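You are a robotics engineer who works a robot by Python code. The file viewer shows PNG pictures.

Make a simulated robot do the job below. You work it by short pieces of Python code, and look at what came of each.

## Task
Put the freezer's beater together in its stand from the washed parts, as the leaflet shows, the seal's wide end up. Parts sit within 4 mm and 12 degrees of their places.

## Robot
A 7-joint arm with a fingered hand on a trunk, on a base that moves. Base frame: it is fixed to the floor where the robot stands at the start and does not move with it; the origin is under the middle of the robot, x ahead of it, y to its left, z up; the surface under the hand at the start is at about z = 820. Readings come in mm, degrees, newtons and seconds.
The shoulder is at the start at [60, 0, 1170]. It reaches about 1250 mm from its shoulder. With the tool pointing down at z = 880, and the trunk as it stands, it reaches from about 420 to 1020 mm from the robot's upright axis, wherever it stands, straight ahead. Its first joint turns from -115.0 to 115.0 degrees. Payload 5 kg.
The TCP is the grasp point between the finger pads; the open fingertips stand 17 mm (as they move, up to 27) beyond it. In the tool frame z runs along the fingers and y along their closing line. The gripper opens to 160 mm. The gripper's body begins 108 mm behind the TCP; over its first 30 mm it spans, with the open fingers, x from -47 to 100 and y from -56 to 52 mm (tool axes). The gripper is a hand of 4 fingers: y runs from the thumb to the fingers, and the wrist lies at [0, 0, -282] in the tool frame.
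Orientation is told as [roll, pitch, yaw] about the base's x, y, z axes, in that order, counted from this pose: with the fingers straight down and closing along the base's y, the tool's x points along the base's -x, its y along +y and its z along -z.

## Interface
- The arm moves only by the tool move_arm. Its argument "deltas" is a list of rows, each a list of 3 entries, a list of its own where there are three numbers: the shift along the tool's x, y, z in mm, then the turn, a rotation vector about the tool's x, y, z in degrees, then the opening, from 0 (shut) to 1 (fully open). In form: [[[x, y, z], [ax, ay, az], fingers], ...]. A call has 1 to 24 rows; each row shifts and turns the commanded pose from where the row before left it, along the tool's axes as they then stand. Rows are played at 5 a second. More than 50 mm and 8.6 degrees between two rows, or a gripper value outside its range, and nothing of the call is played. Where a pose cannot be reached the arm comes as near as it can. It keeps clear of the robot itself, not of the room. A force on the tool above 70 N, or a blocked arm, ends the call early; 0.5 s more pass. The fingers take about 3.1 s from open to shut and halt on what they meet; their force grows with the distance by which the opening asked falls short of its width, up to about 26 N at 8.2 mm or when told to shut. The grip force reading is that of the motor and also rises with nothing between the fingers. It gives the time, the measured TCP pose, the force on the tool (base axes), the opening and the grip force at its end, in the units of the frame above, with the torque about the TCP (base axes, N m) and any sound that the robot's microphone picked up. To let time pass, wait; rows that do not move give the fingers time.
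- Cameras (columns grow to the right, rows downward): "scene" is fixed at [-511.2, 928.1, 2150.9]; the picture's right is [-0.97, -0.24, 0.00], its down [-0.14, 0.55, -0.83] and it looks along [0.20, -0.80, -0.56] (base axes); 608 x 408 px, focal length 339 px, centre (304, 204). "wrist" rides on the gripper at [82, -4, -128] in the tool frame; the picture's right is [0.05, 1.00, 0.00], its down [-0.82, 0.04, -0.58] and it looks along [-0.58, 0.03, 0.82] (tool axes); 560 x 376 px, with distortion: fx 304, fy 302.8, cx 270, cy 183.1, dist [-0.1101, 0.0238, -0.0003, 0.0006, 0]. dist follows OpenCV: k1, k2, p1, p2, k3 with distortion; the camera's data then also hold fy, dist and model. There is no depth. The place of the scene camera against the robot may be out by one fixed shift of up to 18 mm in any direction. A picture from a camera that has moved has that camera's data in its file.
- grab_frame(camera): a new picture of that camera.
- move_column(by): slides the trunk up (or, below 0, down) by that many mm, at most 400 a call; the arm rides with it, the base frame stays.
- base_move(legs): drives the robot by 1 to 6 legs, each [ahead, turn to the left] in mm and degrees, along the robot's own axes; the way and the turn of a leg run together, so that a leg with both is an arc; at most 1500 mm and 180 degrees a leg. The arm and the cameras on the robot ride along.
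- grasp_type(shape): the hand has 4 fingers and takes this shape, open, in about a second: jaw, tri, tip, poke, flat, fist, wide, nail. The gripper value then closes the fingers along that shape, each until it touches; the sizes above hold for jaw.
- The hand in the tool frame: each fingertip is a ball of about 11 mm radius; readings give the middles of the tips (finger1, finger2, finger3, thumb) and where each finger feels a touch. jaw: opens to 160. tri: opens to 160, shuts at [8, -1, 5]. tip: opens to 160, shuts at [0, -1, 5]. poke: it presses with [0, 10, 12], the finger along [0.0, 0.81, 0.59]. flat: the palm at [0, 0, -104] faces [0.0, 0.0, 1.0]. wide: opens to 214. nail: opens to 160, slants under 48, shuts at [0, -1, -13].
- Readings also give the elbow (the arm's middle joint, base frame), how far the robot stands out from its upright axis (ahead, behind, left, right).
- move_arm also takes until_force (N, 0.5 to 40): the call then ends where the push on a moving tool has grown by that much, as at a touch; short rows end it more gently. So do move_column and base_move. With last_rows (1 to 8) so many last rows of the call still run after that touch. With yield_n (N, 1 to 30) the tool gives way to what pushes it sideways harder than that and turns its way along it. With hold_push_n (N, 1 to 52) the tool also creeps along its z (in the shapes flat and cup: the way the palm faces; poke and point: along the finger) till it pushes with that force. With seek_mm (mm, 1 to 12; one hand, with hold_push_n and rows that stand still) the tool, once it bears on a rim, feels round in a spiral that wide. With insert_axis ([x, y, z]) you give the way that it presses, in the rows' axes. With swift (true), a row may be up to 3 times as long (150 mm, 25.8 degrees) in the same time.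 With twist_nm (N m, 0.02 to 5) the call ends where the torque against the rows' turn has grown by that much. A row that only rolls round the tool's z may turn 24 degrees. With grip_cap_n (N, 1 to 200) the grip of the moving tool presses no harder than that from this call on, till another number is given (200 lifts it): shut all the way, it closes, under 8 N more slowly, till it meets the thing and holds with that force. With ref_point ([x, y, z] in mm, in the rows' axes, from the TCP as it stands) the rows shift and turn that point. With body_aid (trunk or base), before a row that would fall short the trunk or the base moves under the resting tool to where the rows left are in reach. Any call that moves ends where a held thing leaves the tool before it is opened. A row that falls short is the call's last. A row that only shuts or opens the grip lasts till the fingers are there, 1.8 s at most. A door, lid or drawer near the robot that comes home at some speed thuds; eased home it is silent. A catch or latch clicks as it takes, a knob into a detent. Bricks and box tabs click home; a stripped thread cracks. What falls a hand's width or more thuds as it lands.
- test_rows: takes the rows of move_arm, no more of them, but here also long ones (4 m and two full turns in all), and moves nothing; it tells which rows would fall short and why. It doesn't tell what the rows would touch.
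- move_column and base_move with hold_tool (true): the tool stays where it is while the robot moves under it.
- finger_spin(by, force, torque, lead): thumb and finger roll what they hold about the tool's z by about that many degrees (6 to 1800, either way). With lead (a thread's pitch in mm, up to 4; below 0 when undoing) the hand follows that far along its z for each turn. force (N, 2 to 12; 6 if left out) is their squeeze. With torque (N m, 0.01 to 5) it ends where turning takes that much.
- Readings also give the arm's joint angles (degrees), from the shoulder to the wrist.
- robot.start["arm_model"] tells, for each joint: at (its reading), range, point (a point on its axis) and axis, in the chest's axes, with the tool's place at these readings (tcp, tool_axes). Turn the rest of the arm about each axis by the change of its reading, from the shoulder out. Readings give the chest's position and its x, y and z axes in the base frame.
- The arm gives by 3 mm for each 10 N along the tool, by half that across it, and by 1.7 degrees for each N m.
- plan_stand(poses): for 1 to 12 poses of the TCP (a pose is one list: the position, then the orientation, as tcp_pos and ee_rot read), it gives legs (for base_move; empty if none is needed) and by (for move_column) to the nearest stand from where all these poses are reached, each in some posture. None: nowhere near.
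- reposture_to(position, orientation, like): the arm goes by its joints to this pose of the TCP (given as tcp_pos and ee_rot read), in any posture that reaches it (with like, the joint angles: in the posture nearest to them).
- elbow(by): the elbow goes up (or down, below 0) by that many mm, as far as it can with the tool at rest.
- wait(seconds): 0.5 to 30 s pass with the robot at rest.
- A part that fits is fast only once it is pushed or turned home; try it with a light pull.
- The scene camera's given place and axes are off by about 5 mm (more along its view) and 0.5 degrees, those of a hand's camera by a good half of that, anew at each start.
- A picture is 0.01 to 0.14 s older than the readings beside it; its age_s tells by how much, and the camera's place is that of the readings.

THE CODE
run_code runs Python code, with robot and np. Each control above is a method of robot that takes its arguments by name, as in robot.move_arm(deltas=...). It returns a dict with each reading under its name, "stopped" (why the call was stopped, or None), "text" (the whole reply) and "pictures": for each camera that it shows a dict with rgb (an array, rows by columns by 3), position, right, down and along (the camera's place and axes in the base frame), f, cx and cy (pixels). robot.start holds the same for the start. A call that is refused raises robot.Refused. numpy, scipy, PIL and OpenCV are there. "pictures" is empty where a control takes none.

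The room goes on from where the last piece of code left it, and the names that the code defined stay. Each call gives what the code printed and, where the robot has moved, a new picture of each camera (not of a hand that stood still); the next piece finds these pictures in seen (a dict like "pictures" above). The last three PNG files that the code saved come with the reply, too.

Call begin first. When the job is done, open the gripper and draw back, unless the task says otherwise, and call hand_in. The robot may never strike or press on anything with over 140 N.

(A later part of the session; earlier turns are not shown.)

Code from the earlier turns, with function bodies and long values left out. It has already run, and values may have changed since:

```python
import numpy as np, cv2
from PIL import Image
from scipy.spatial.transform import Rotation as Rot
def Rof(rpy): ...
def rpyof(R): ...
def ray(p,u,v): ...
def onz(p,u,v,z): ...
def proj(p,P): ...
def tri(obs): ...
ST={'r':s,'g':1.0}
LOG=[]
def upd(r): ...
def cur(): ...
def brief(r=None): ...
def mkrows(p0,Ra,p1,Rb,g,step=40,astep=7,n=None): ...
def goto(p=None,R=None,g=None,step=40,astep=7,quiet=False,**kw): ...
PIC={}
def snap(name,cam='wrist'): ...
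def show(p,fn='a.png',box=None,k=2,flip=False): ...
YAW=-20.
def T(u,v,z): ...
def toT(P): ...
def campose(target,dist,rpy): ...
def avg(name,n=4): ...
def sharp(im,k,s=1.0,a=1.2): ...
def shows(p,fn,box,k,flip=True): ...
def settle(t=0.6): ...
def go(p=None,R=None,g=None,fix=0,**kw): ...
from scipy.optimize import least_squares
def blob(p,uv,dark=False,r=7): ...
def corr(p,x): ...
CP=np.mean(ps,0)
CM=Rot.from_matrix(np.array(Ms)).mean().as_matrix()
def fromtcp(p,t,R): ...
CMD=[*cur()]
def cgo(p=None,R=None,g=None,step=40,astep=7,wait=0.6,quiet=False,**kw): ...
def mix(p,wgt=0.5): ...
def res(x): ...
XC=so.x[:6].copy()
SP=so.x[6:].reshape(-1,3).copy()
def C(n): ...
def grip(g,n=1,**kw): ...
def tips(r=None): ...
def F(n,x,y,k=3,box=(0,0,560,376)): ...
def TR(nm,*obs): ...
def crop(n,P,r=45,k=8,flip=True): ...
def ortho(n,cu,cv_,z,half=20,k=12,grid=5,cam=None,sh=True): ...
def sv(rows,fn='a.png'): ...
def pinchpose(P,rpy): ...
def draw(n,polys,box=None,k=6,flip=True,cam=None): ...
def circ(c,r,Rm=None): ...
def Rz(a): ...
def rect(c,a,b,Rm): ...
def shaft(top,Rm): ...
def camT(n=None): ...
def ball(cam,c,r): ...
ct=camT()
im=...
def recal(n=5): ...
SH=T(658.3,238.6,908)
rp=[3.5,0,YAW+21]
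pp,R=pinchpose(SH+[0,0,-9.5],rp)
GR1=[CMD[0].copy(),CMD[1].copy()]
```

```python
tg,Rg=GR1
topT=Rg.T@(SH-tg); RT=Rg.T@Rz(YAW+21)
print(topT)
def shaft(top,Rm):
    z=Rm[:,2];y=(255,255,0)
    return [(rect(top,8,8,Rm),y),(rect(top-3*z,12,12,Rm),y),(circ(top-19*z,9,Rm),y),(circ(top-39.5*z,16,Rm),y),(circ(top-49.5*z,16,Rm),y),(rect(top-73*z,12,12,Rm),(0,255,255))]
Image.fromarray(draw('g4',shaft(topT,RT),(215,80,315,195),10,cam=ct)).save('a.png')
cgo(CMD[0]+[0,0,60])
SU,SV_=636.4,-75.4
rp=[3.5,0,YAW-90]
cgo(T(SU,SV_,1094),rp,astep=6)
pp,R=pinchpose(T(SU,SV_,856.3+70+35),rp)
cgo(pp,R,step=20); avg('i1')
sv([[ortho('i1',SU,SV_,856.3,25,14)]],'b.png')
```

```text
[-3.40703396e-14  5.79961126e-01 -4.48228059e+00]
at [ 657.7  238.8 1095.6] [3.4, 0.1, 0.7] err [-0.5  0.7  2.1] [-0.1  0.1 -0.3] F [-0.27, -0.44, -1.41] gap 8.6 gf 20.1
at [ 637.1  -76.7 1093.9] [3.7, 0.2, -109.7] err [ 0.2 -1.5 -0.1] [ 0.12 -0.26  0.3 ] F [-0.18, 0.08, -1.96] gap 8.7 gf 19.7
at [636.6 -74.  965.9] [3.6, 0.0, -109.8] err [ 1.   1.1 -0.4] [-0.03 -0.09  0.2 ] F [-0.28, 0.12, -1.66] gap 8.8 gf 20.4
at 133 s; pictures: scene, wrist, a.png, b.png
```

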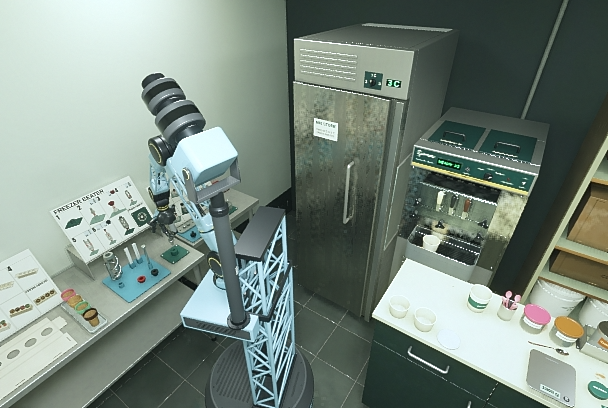

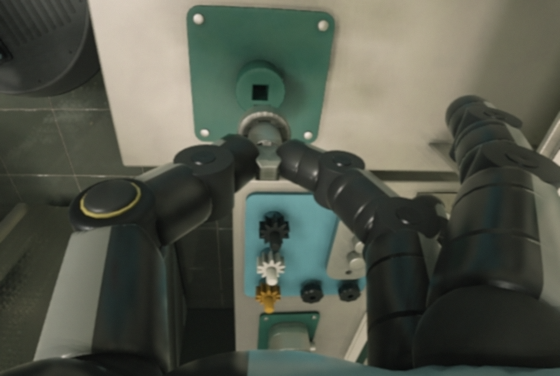

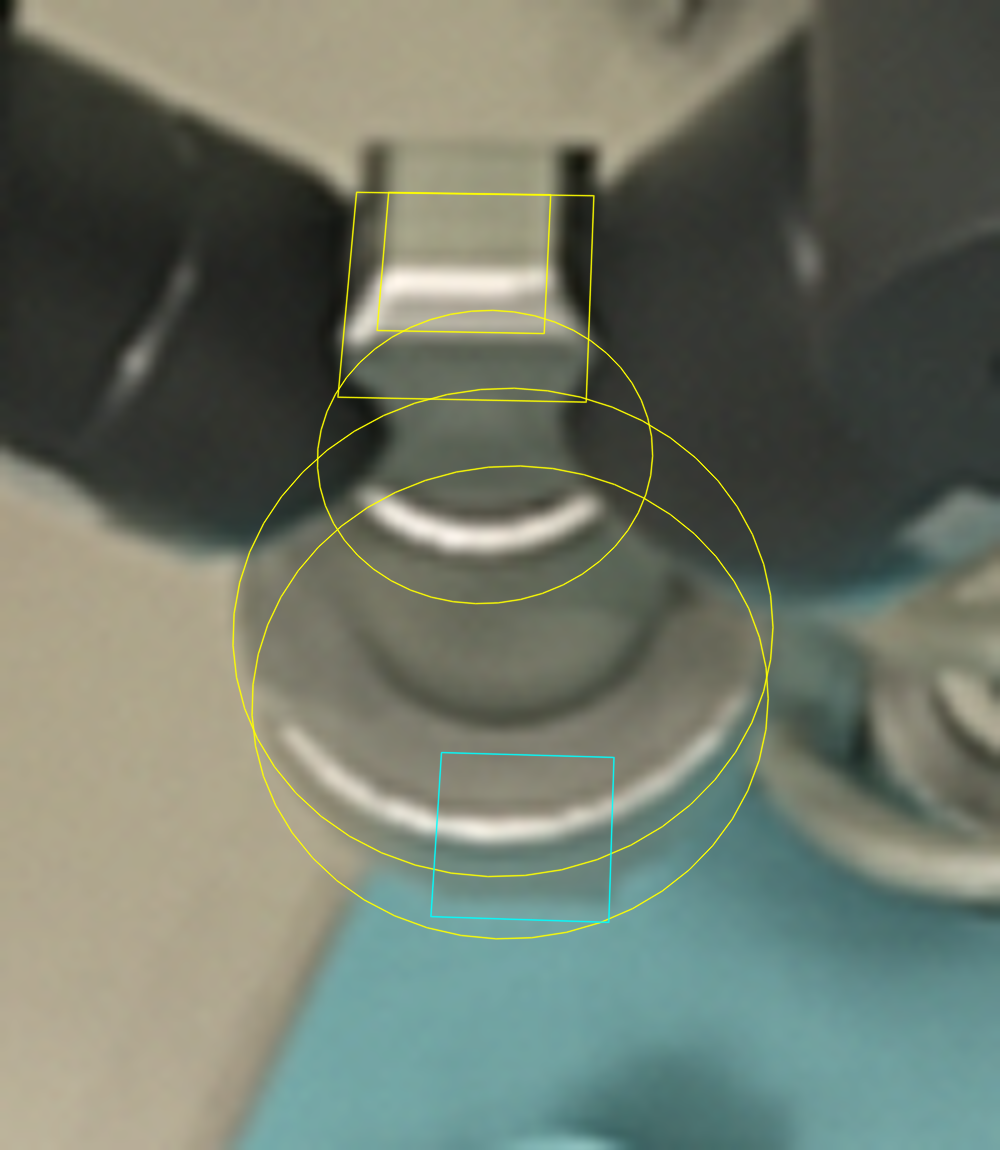

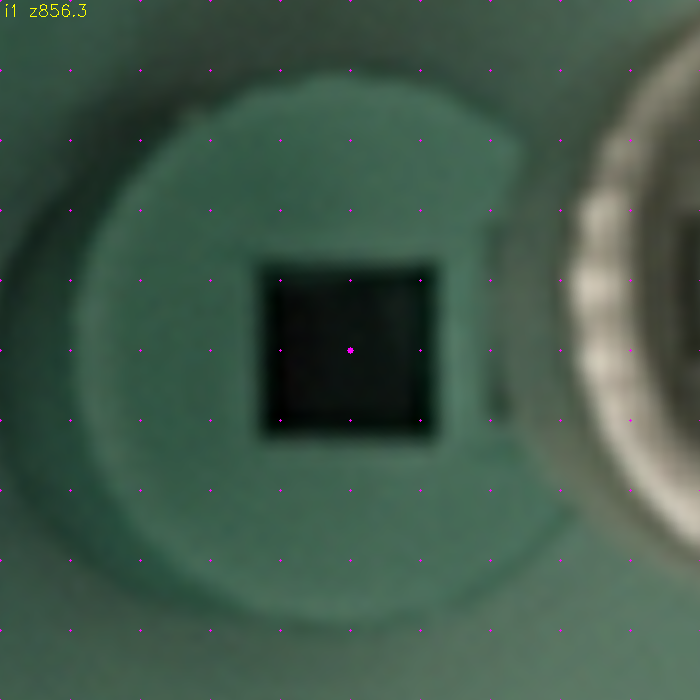

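```python
def toolpose(cam):
    M=np.c_[cam['right'],cam['down'],cam['along']];Mt=np.c_[ct['right'],ct['down'],ct['along']]
    R=Rot.from_matrix(M@Mt.T).as_matrix();return cam['position']-R@ct['position'],R
t2,R2=toolpose(C('g2'));print(t2,rpyof(R2),PIC['g2']['tcp'][0],tg)
topT=R2.T@(SH-t2);RT=R2.T@Rz(YAW+21);print(topT)
topT2=topT.copy();topT2[1]=0.45
Image.fromarray(np.hstack([draw(n,shaft(topT2,RT),(225,90,305,195),10,cam=ct) for n in('g4','i1')])).save('a.png')
t3,R3=toolpose(C('i1'))
print(toT(t3+R3@topT2),toT(t3+R3@(topT2-73*RT[:,2])),Rot.from_matrix(R3@RT).as_euler('xyz',degrees=True))
```

```text
[6.98094280e+02 5.74383456e-01 9.01156969e+02] [3.4201316  0.05923533 0.6158759 ] [698.8  -0.  900.8] [700.21098568  -1.24639724 903.49067399]
[-2.08788942 -1.12708775 -6.92476504]
[636.12145117 -77.08339392 972.13655391] [636.34326924 -77.03696939 899.13690569] [ 1.74425668e-01  3.48424198e-02 -1.09475537e+02]
at 133 s; pictures: a.png
```

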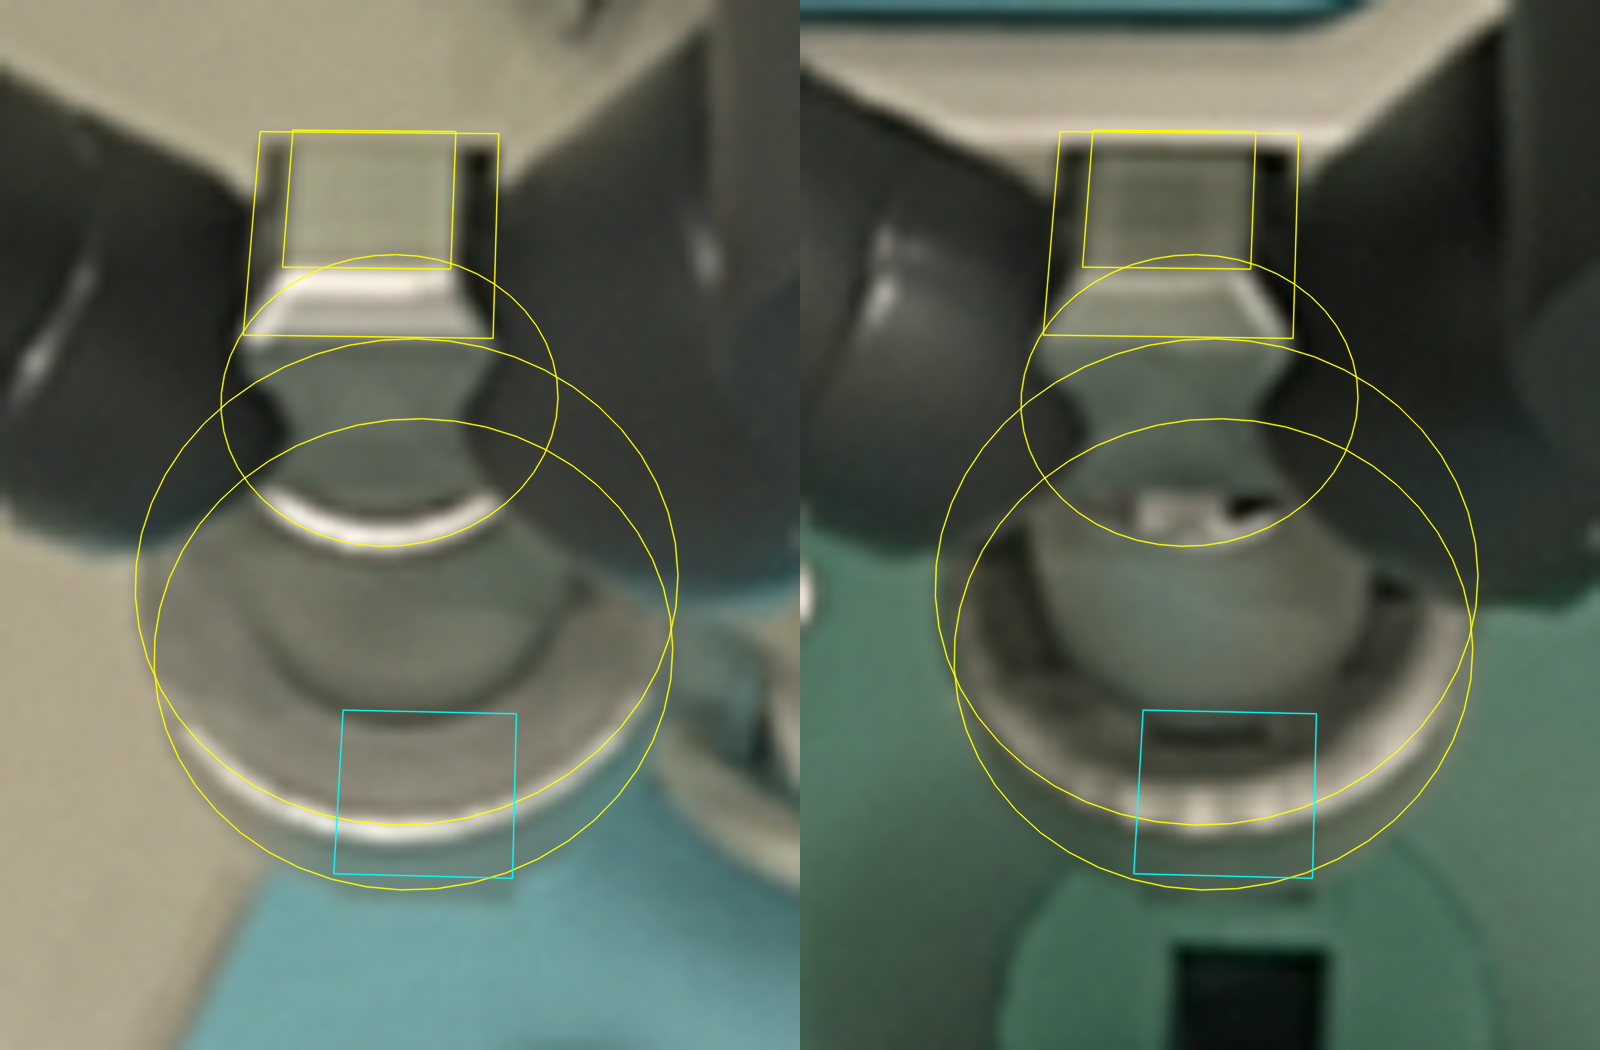

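```python
topT=np.array([-1.4,0.45,-6.7]); botT=topT-77*RT[:,2]
def actual():
    snap('_'); return toolpose(C('_'))
def servo(ptT,target,R=None,n=2,tol=0.4,step=10,gain=1.0,**kw):
    # bring the tool-frame point ptT to target
    if R is not None and np.shape(R)==(3,): R=Rof(R)
    for i in range(n+1):
        t,Ra=actual(); e=np.array(target)-(t+Ra@ptT)
        dR=np.eye(3) if R is None else R@Ra.T
        ang=np.degrees(Rot.from_matrix(dR).magnitude())
        if (np.linalg.norm(e)<tol and ang<0.4) or i==n: break
        if ang<0.3: dR=np.eye(3)
        Rn=dR@CMD[1]; pn=CMD[0]+CMD[1]@ptT+e*(gain if i else 1)-Rn@ptT
        r=cgo(pn,Rn,step=step,quiet=True,**kw)
        if r['stopped']: return r
    print('servo at',toT(t+Ra@ptT).round(1),'left',toT(e).round(1),round(ang,2),'F',ST['r'].get('mean force'),'gap',ST['r']['finger_gap'])
    return ST['r']
Rt=Rz(YAW-90)@RT.T
servo(botT,T(SU,SV_,862.5),Rt,until_force=3)
avg('i2');t,R=toolpose(C('i2'))
Image.fromarray(draw('i2',shaft(t+R@topT,R@RT)+[(circ(T(SU,SV_,856.3),20),(255,0,0)),(rect(T(SU,SV_,856.3),12.8,12.8,Rz(YAW)),(255,0,0))],(215,70,315,195),10)).save('a.png')
```

```text
servo at [636.  -77.2 862.3] left [0.4 1.8 0.2] 0.24 F [0.27, 0.26, -1.41] gap 8.8
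at 137 s; pictures: scene, wrist, a.png
```

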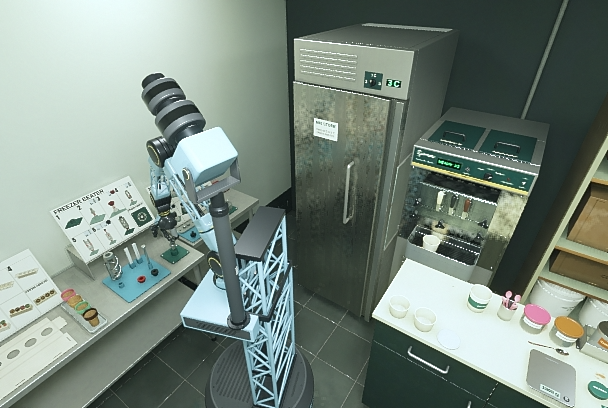

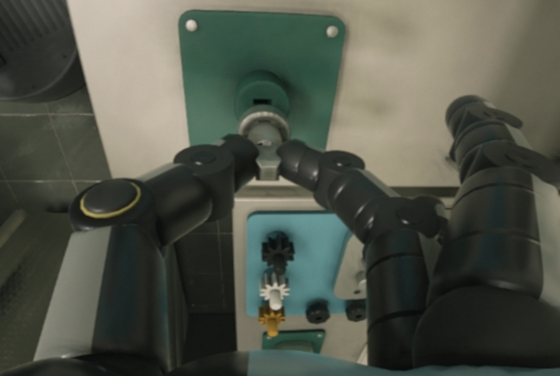

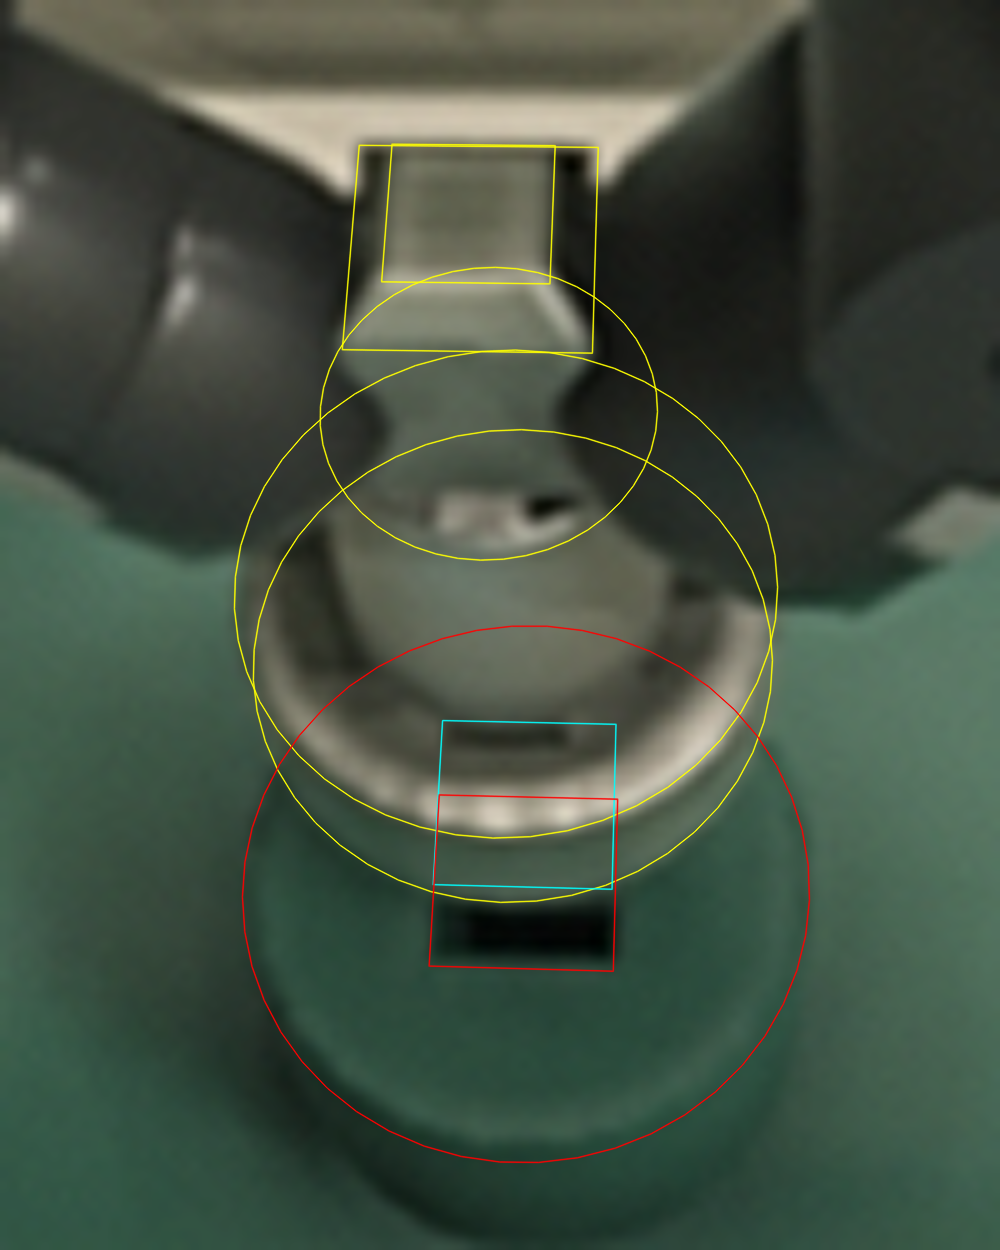

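```python
REF={}
def locate(n,verbose=True):
    p=corr(mix(PIC[n]),XC);obs=[]
    for j in range(4):
        q=proj(p,SP[j])[0];d=np.linalg.norm(SP[j]-p['position']);rr=4.2*304/d
        r=int(np.ceil(rr+3.5))
        if not(r+3<q[0]<560-r-3 and r+3<q[1]<376-r-3): continue
        try: b=blob(p,q,False,r)
        except Exception: continue
        im=p['rgb'].astype(float);a=np.linspace(0,2*np.pi,16,endpoint=False)
        ring=im[np.clip(np.round(b[1]+(rr+1.5)*np.sin(a)).astype(int),0,375),np.clip(np.round(b[0]+(rr+1.5)*np.cos(a)).astype(int),0,559)]
        c=im[int(round(b[1])),int(round(b[0]))]
        if np.linalg.norm(b-q)<5 and (ring[:,1]-ring[:,0]>8).mean()>0.8 and c[0]>ring[:,0].mean()+40: obs.append((j,b))
    if not obs: 
        if verbose: print('no screws')
        return p
    def f(x): 
        q=corr(p,x);return np.concatenate([(proj(q,SP[j])[0]-b)/0.25 for j,b in obs]+[x[:3]/0.7,x[3:]/0.12])
    so=least_squares(f,np.zeros(6))
    if verbose: print('screws',[j for j,b in obs],so.x.round(2),np.abs(so.fun[:-6]*.25).max().round(2))
    REF[n]=(PIC[n]['rgb'],corr(p,so.x));return REF[n][1]
def C(n):
    if n in REF and REF[n][0] is PIC[n]['rgb']: return REF[n][1]
    return corr(mix(PIC[n]),XC)
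for n in ('i1','i2'):
    locate(n);t,R=toolpose(C(n));print(toT(t+R@botT).round(2))
def actual(verbose=False):
    snap('_'); return toolpose(locate('_',verbose))
servo(botT,T(SU,SV_,860),Rt,n=2,until_force=3)
```

```text
screws [0, 1, 2, 3] [ 0.09  0.21 -0.19 -0.01  0.04 -0.07] 0.24
[636.55 -76.44 895.22]
screws [0, 3] [ 0.31 -0.21 -0.72  0.07  0.06 -0.03] 0.14
[636.44 -76.32 862.69]
servo at [635.3 -76.1 859.3] left [1.1 0.7 0.7] 0.43 F [0.24, 0.06, -1.2] gap 8.8
at 139 s; pictures: scene, wrist
```

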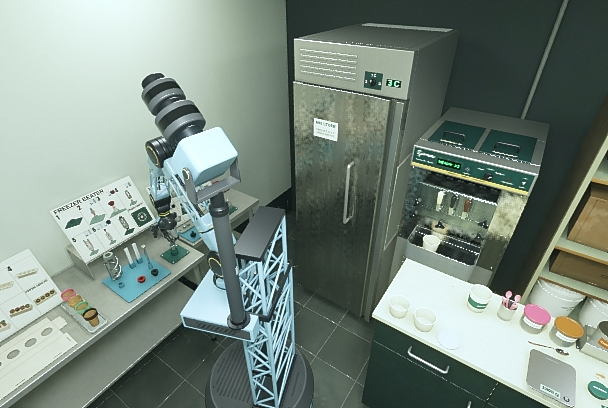

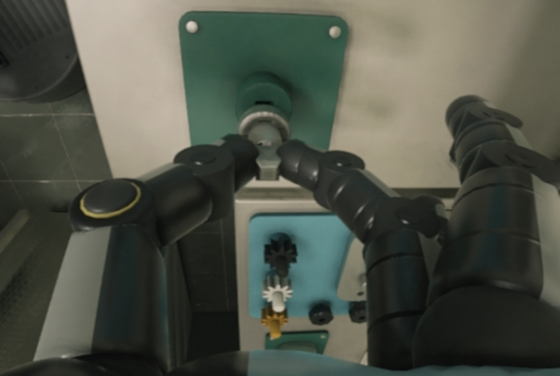

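```python
def nudge(ptT,target,n=3,tol=0.35,gain=0.8,axes=(1,1,1),**kw):
    for i in range(n+1):
        t,Ra=actual(); e=np.array(target)-(t+Ra@ptT)
        eT=toT(e)*axes; e=T(*eT)
        print('  pt',toT(t+Ra@ptT).round(2),'left',eT.round(2),'cmd pt',toT(CMD[0]+CMD[1]@ptT).round(1),'rpy',rpyof(Ra).round(2),'F',ST['r'].get('mean force'))
        if np.abs(eT[:2]).max()<tol and abs(eT[2])<1 or i==n: break
        r=cgo(CMD[0]+gain*e,quiet=True,**kw)
        if r['stopped']: return r
nudge(botT,T(SU,SV_,859.5),n=4)
```

```text
pt [635.31 -76.13 859.33] left [1.09 0.73 0.17] cmd pt [636.9 -75.1 860.2] rpy [   3.24   -0.17 -110.71] F [0.24, 0.06, -1.2]
  pt [636.25 -75.63 859.65] left [ 0.15  0.23 -0.15] cmd pt [637.8 -74.6 860.3] rpy [   3.3    -0.22 -110.7 ] F [0.01, 0.08, -1.89]
at 140 s; pictures: scene, wrist
```

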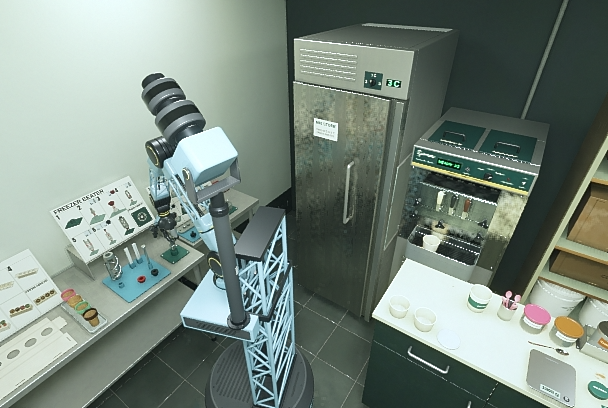

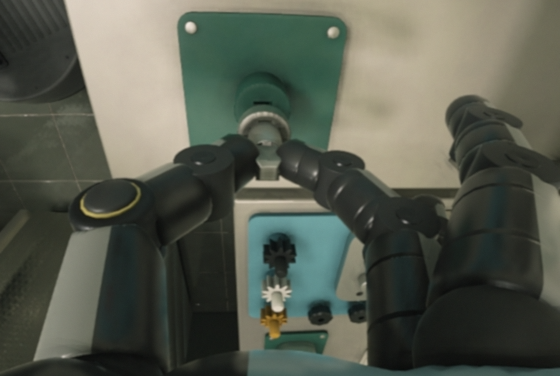

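```python
def descend(ptT,dz,step=2,fmax=4,f0=None,flat=5,vis=True):
    f0=np.array(f0 if f0 is not None else ST['r'].get('mean force',[0,0,0]))
    done=0
    while done<dz-1e-6:
        d=min(step,dz-done); r=cgo(CMD[0]+[0,0,-d],quiet=True,step=2,wait=0.5); done+=d
        t,Ra=actual() if vis else cur()
        f=np.array(ST['r'].get('mean force',ST['r']['contact_force']))-f0
        print('  %.1f'%done,'pt',toT(t+Ra@ptT).round(1),'dF',toT(f).round(1),'T',ST['r']['ft_torque'],'gap',ST['r']['finger_gap'],[l for l in r['text'].split('\n') if 'sound' in l])
        if r['stopped'] or f[2]>fmax or np.hypot(*f[:2])>flat: return False
    return True
if descend(botT,8,2,f0=[0,0,-1.5]): descend(botT,26,3,f0=[0,0,-1.5])
avg('i3'); shows(PIC['i3'],'a.png',(200,60,330,200),8)
```

```text
2.0 pt [636.6 -75.7 858.2] dF [-0.1  0.   0.1] T [-0.01, 0.03, 0.0] gap 8.8 []
  4.0 pt [637.  -74.3 855.9] dF [-0.2 -0.1  0.6] T [0.0, 0.03, -0.03] gap 8.8 []
  6.0 pt [637.1 -74.5 853.5] dF [-0.  -0.5 -0.2] T [-0.01, 0.01, -0.02] gap 8.8 []
  8.0 pt [637.8 -75.2 851.8] dF [-0.2  0.1 -0.3] T [0.0, 0.01, -0.01] gap 8.8 []
  3.0 pt [637.6 -75.5 848.7] dF [-0.1  0.  -0.4] T [0.01, 0.0, -0.03] gap 8.8 []
  6.0 pt [637.4 -74.8 846.4] dF [ 0.4 -0.  -0.2] T [-0.01, -0.02, -0.01] gap 8.8 []
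  9.0 pt [637.6 -74.9 842.5] dF [-0.2 -0.1 -0.3] T [-0.02, 0.0, -0.01] gap 8.8 []
  12.0 pt [637.7 -75.1 840. ] dF [-0.1  0.4  0.1] T [-0.02, 0.03, -0.01] gap 8.8 []
  15.0 pt [636.8 -75.  837.9] dF [-0.3 -0.3 -0.2] T [0.02, 0.0, -0.03] gap 8.8 []
  18.0 pt [637.1 -75.  834.9] dF [ 0.1 -0.2 -0. ] T [-0.02, -0.02, -0.02] gap 8.8 []
  21.0 pt [637.2 -75.1 831.8] dF [-0.1  0.1  0. ] T [0.03, -0.01, -0.03] gap 8.8 []
  24.0 pt [637.3 -75.4 829.8] dF [-0.3 -0.3  4.6] T [-0.02, -0.03, 0.01] gap 8.7 []
at 153 s; pictures: scene, wrist, a.png
```

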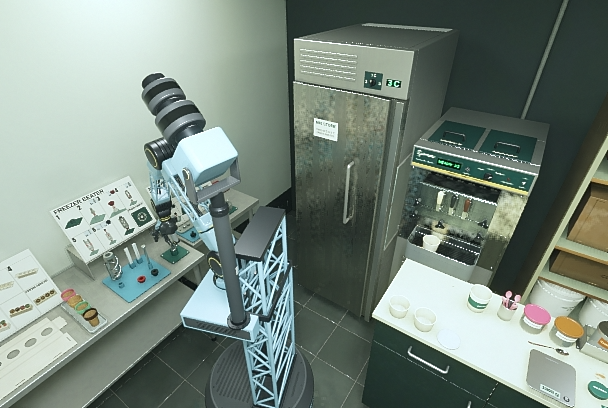

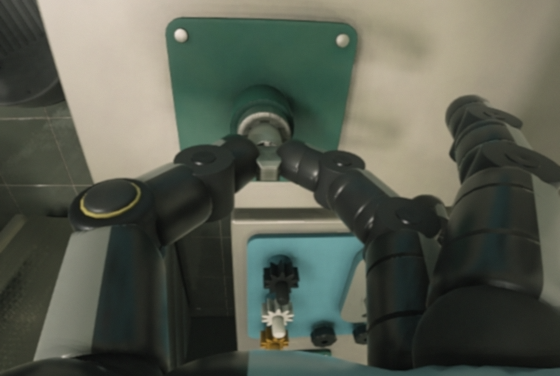

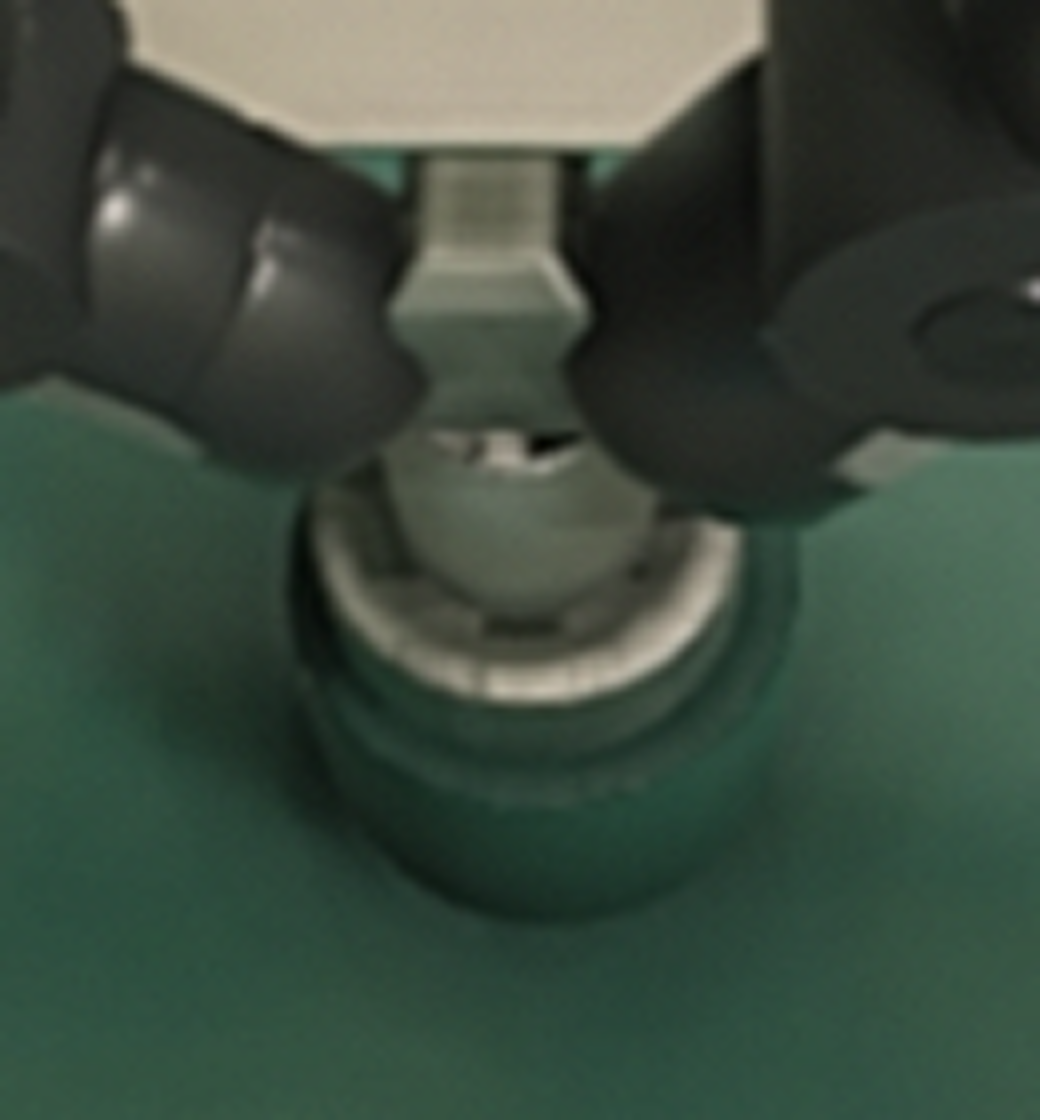

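```python
descend(botT,3,1,fmax=11,f0=[0,0,-1.5])
cgo(CMD[0]+[0,0,3],quiet=True)
grip(0.12,3); grip(0.25,2)
cgo(CMD[0]+[0,0,60],step=10); avg('a1'); locate('a1')
cgo(T(SU,SV_+40,1040),[0,0,YAW-90],g=0.6); avg('a2'); locate('a2')
cgo(T(SU-60,SV_-10,1040),[0,0,YAW]); 
cgo(T(SU-60,SV_-10,950),[0,0,YAW]); avg('a3'); locate('a3')
sv([[ortho(n,SU,SV_,z) for n in('a1','a2','a3')] for z in(906.5,867)])
```

```text
1.0 pt [637.3 -75.5 829.5] dF [-0.9  0.   7.3] T [-0.03, 0.04, 0.0] gap 8.8 []
  2.0 pt [637.  -75.6 829.3] dF [-0.4 -0.   9.2] T [-0.03, 0.03, -0.02] gap 9.1 []
  3.0 pt [636.8 -75.4 829.3] dF [-0.5 -0.2 11.8] T [-0.01, 0.02, 0.06] gap 9.2 []
at [637.1 -73.3 958.6] [3.1, -0.2, -110.8] err [-1.1  0.1 -0. ] [-0.19  0.02 -0.09] F [-0.07, -0.18, -0.14] gap 40.4 gf 0.0
screws [0, 1, 3] [ 0.11 -0.16  0.15  0.03  0.06 -0.09] 0.15
at [ 634.   -35.7 1041. ] [0.2, 0.2, -109.9] err [-2.3  0.5  1. ] [ 0.12 -0.26  0.1 ] F [-0.1, -0.25, 0.0] gap 94.0 gf 0.1
screws [0, 1, 2, 3] [ 0.13 -0.36 -0.68  0.1   0.02  0.02] 0.17
at [ 574.9  -85.1 1039. ] [-0.2, -0.1, -19.9] err [-1.3  0.8 -1. ] [-0.22 -0.03  0.1 ] F [-0.08, -0.15, 0.18] gap 94.1 gf 0.1
at [576.4 -85.  949.3] [-0.1, -0.1, -20.1] err [ 0.2  0.4 -0.7] [-0.13 -0.06 -0.1 ] F [-0.02, 0.23, 0.35] gap 94.1 gf 0.0
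screws [0, 1, 2, 3] [-0.25 -0.15  0.66  0.03 -0.02  0.01] 0.16
at 170 s; pictures: scene, wrist, a.png
```

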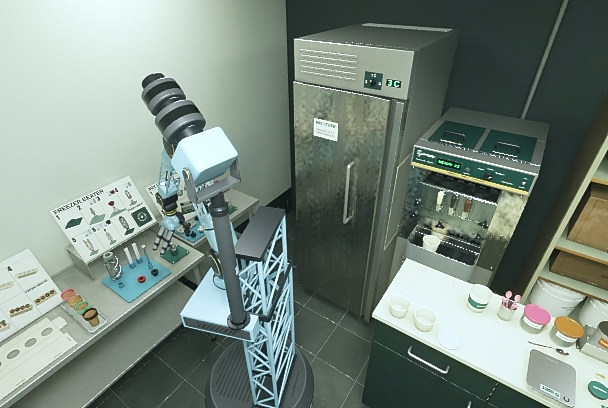

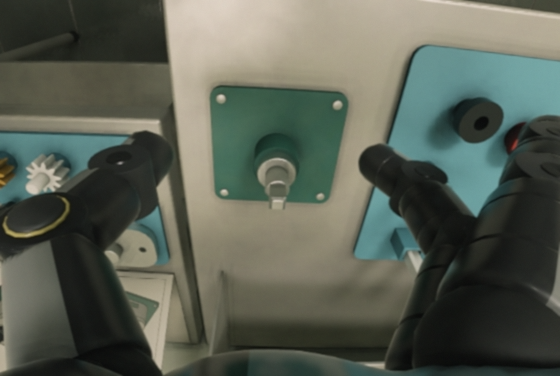

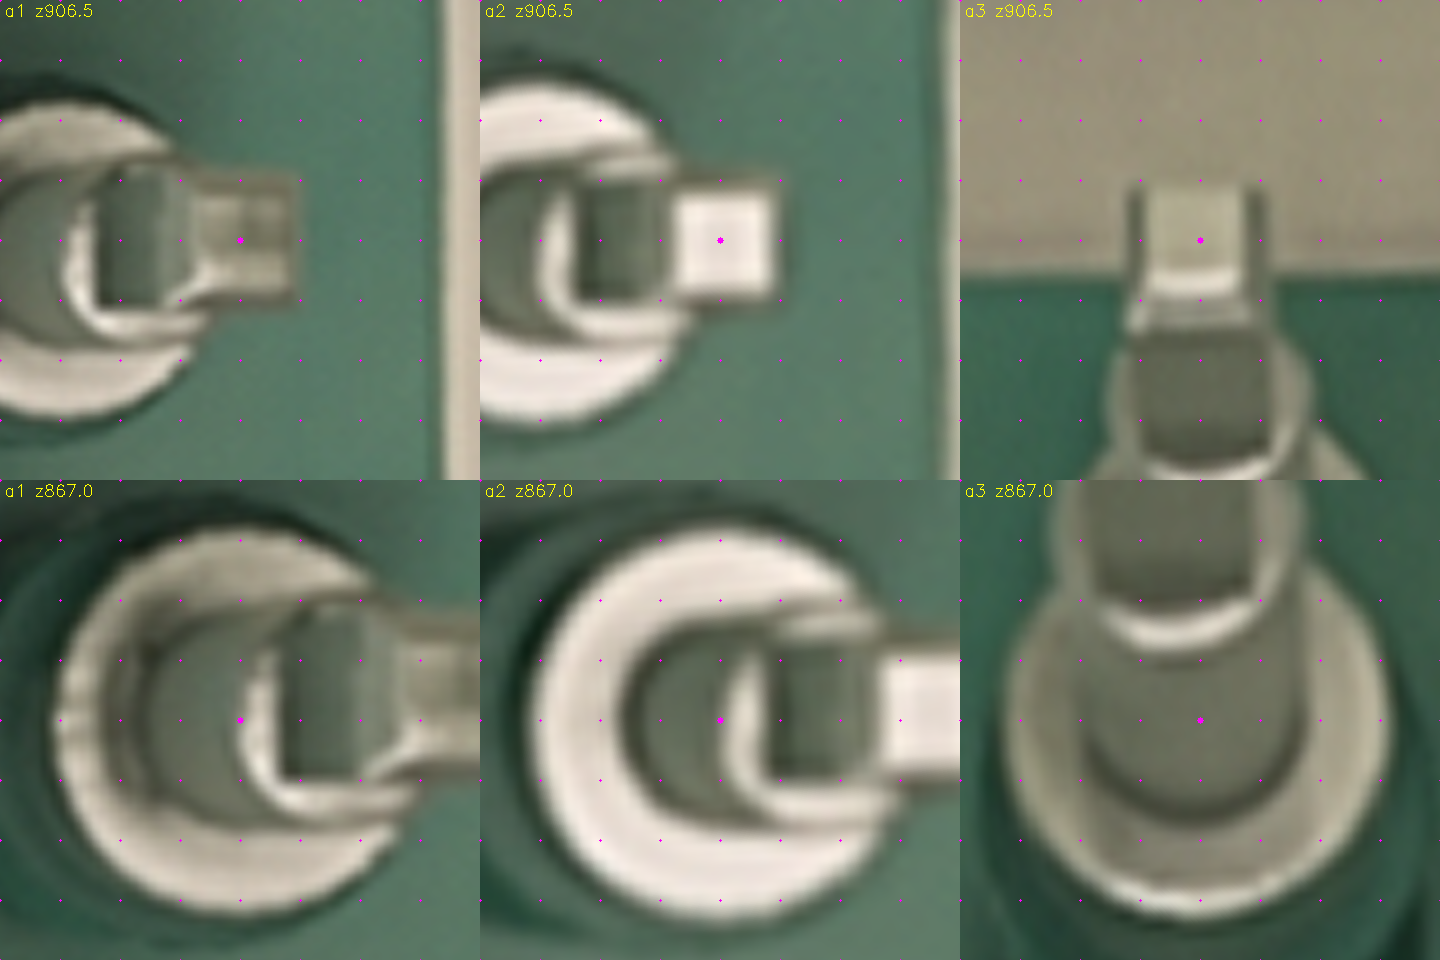

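```python
cgo(T(SU-60,SV_-10,1030))
cgo(T(600,110,1030),[0,10,YAW],g=1); avg('r1'); locate('r1')
cgo(T(490,110,1030),[0,-10,YAW])
cgo(T(500,110,920),[0,-10,YAW]); avg('r2'); locate('r2')
cgo(T(500,110,1030))
cgo(T(604,157,1030),[2,0,37],g=0.36); avg('r3'); locate('r3')
sv([[ortho(n,604.5,157.6,847.3,25,10) for n in('r1','r2','r3')],[ortho(n,584.6,90.7,855.4,25,10) for n in('r1','r2','r3')]])
shows(PIC['r2'],'b.png',(120,60,440,376),4)
```

```text
at [ 574.6  -86.6 1029.9] [-0.2, -0.1, -20.0] err [-2.1 -0.5 -0.1] [-0.22 -0.03 -0.  ] F [0.07, -0.34, 0.04] gap 94.1 gf 0.0
at [ 593.8  110.8 1027.8] [0.0, 9.9, -20.2] err [-5.5  2.8 -2.2] [-0.03 -0.09 -0.2 ] F [-0.32, -0.2, 0.29] gap 160.0 gf 0.0
screws [0, 2, 3] [-0.99 -0.49 -0.7   0.13 -0.23 -0.02] 0.13
at [ 488.3  112.5 1029. ] [0.3, -10.1, -19.9] err [-0.8  2.9 -1. ] [ 0.24 -0.19  0.15] F [-0.25, 0.15, -0.25] gap 160.0 gf 0.0
at [498.5 109.9 919.2] [0.3, -10.1, -19.9] err [-1.5  0.4 -0.8] [ 0.24 -0.19  0.15] F [0.05, 0.14, 0.34] gap 160.0 gf 0.0
screws [0, 2, 3] [-0.69  0.21 -0.16  0.02 -0.07 -0.08] 0.18
at [ 499.7  107.8 1027.5] [0.3, -10.1, -19.9] err [-1.1 -2.  -2.5] [ 0.24 -0.19  0.15] F [-0.21, 0.06, 0.21] gap 160.0 gf 0.1
at [ 603.5  155.6 1029.7] [1.8, 0.2, 36.9] err [-1.  -1.2 -0.3] [-0.28  0.04 -0.1 ] F [0.02, -0.01, 0.15] gap 56.3 gf 0.1
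no screws
at 181 s; pictures: scene, wrist, a.png, b.png
```

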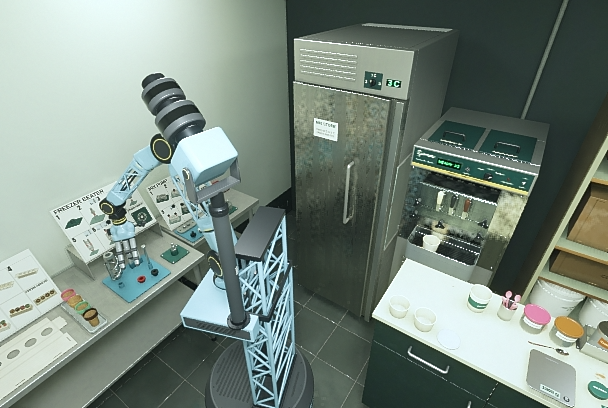

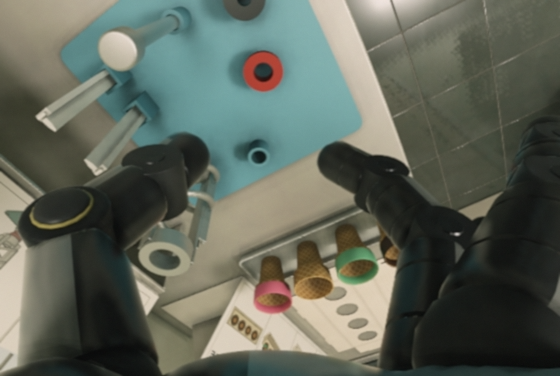

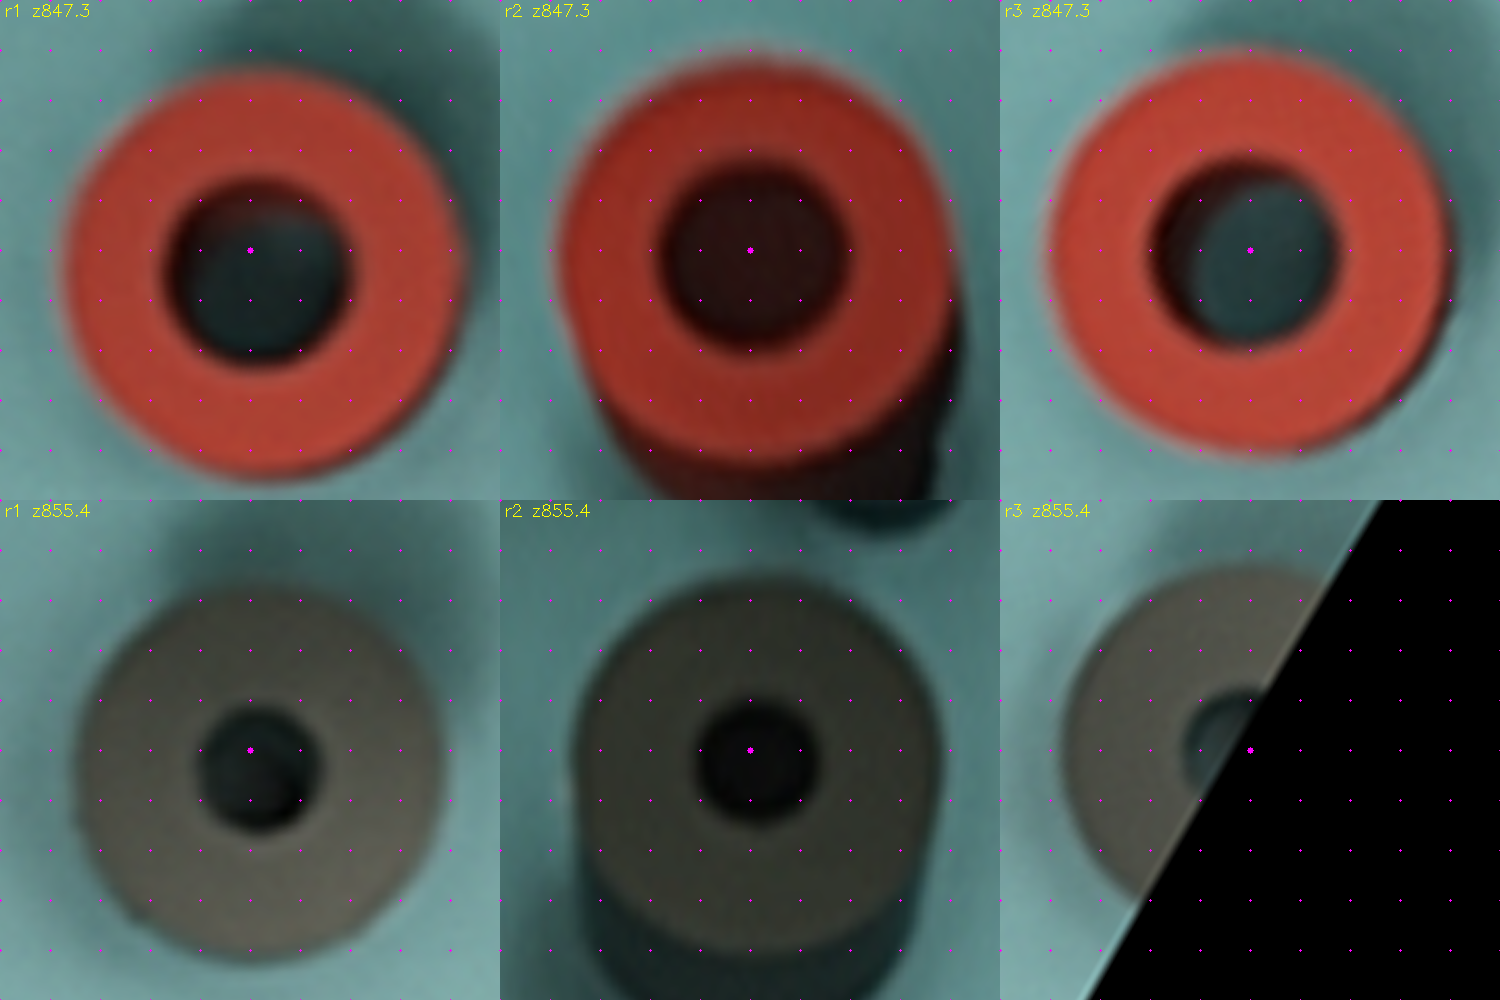

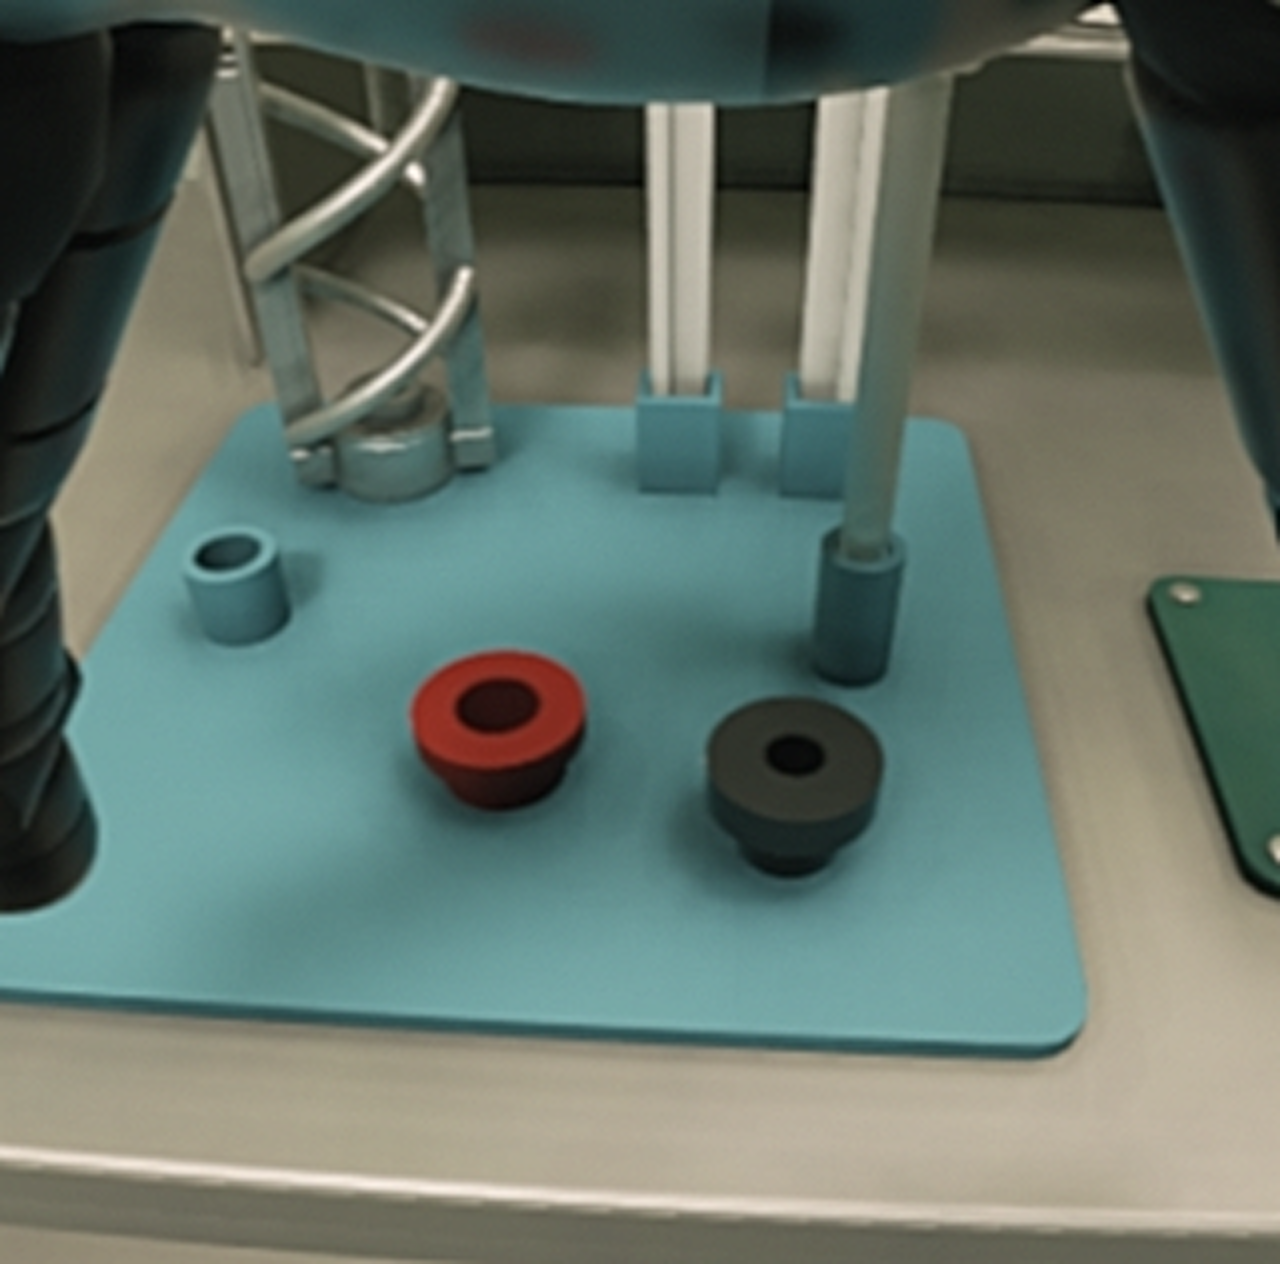

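```python
SEAL=T(603.8,157.5,847.3)
pp,R=pinchpose(SEAL+[0,0,60],[2,0,37])
cgo(pp,R,step=10,until_force=3); avg('r4')
def seal(top,Rm=np.eye(3)):
    z=Rm[:,2];y=(255,255,0)
    return [(circ(top,20,Rm),y),(circ(top,9.5,Rm),y),(circ(top-8*z,20,Rm),y),(circ(top-22*z,15,Rm),(0,255,255))]
Image.fromarray(draw('r4',seal(SEAL),(180,30,360,200),7)).save('a.png')
```

```text
at [602.5 157.2 911.6] [1.8, 0.2, 36.9] err [-1.5  0.3 -0.7] [-0.28  0.04 -0.1 ] F [0.05, -0.04, -0.1] gap 57.5 gf 0.1
at 186 s; pictures: scene, wrist, a.png
```

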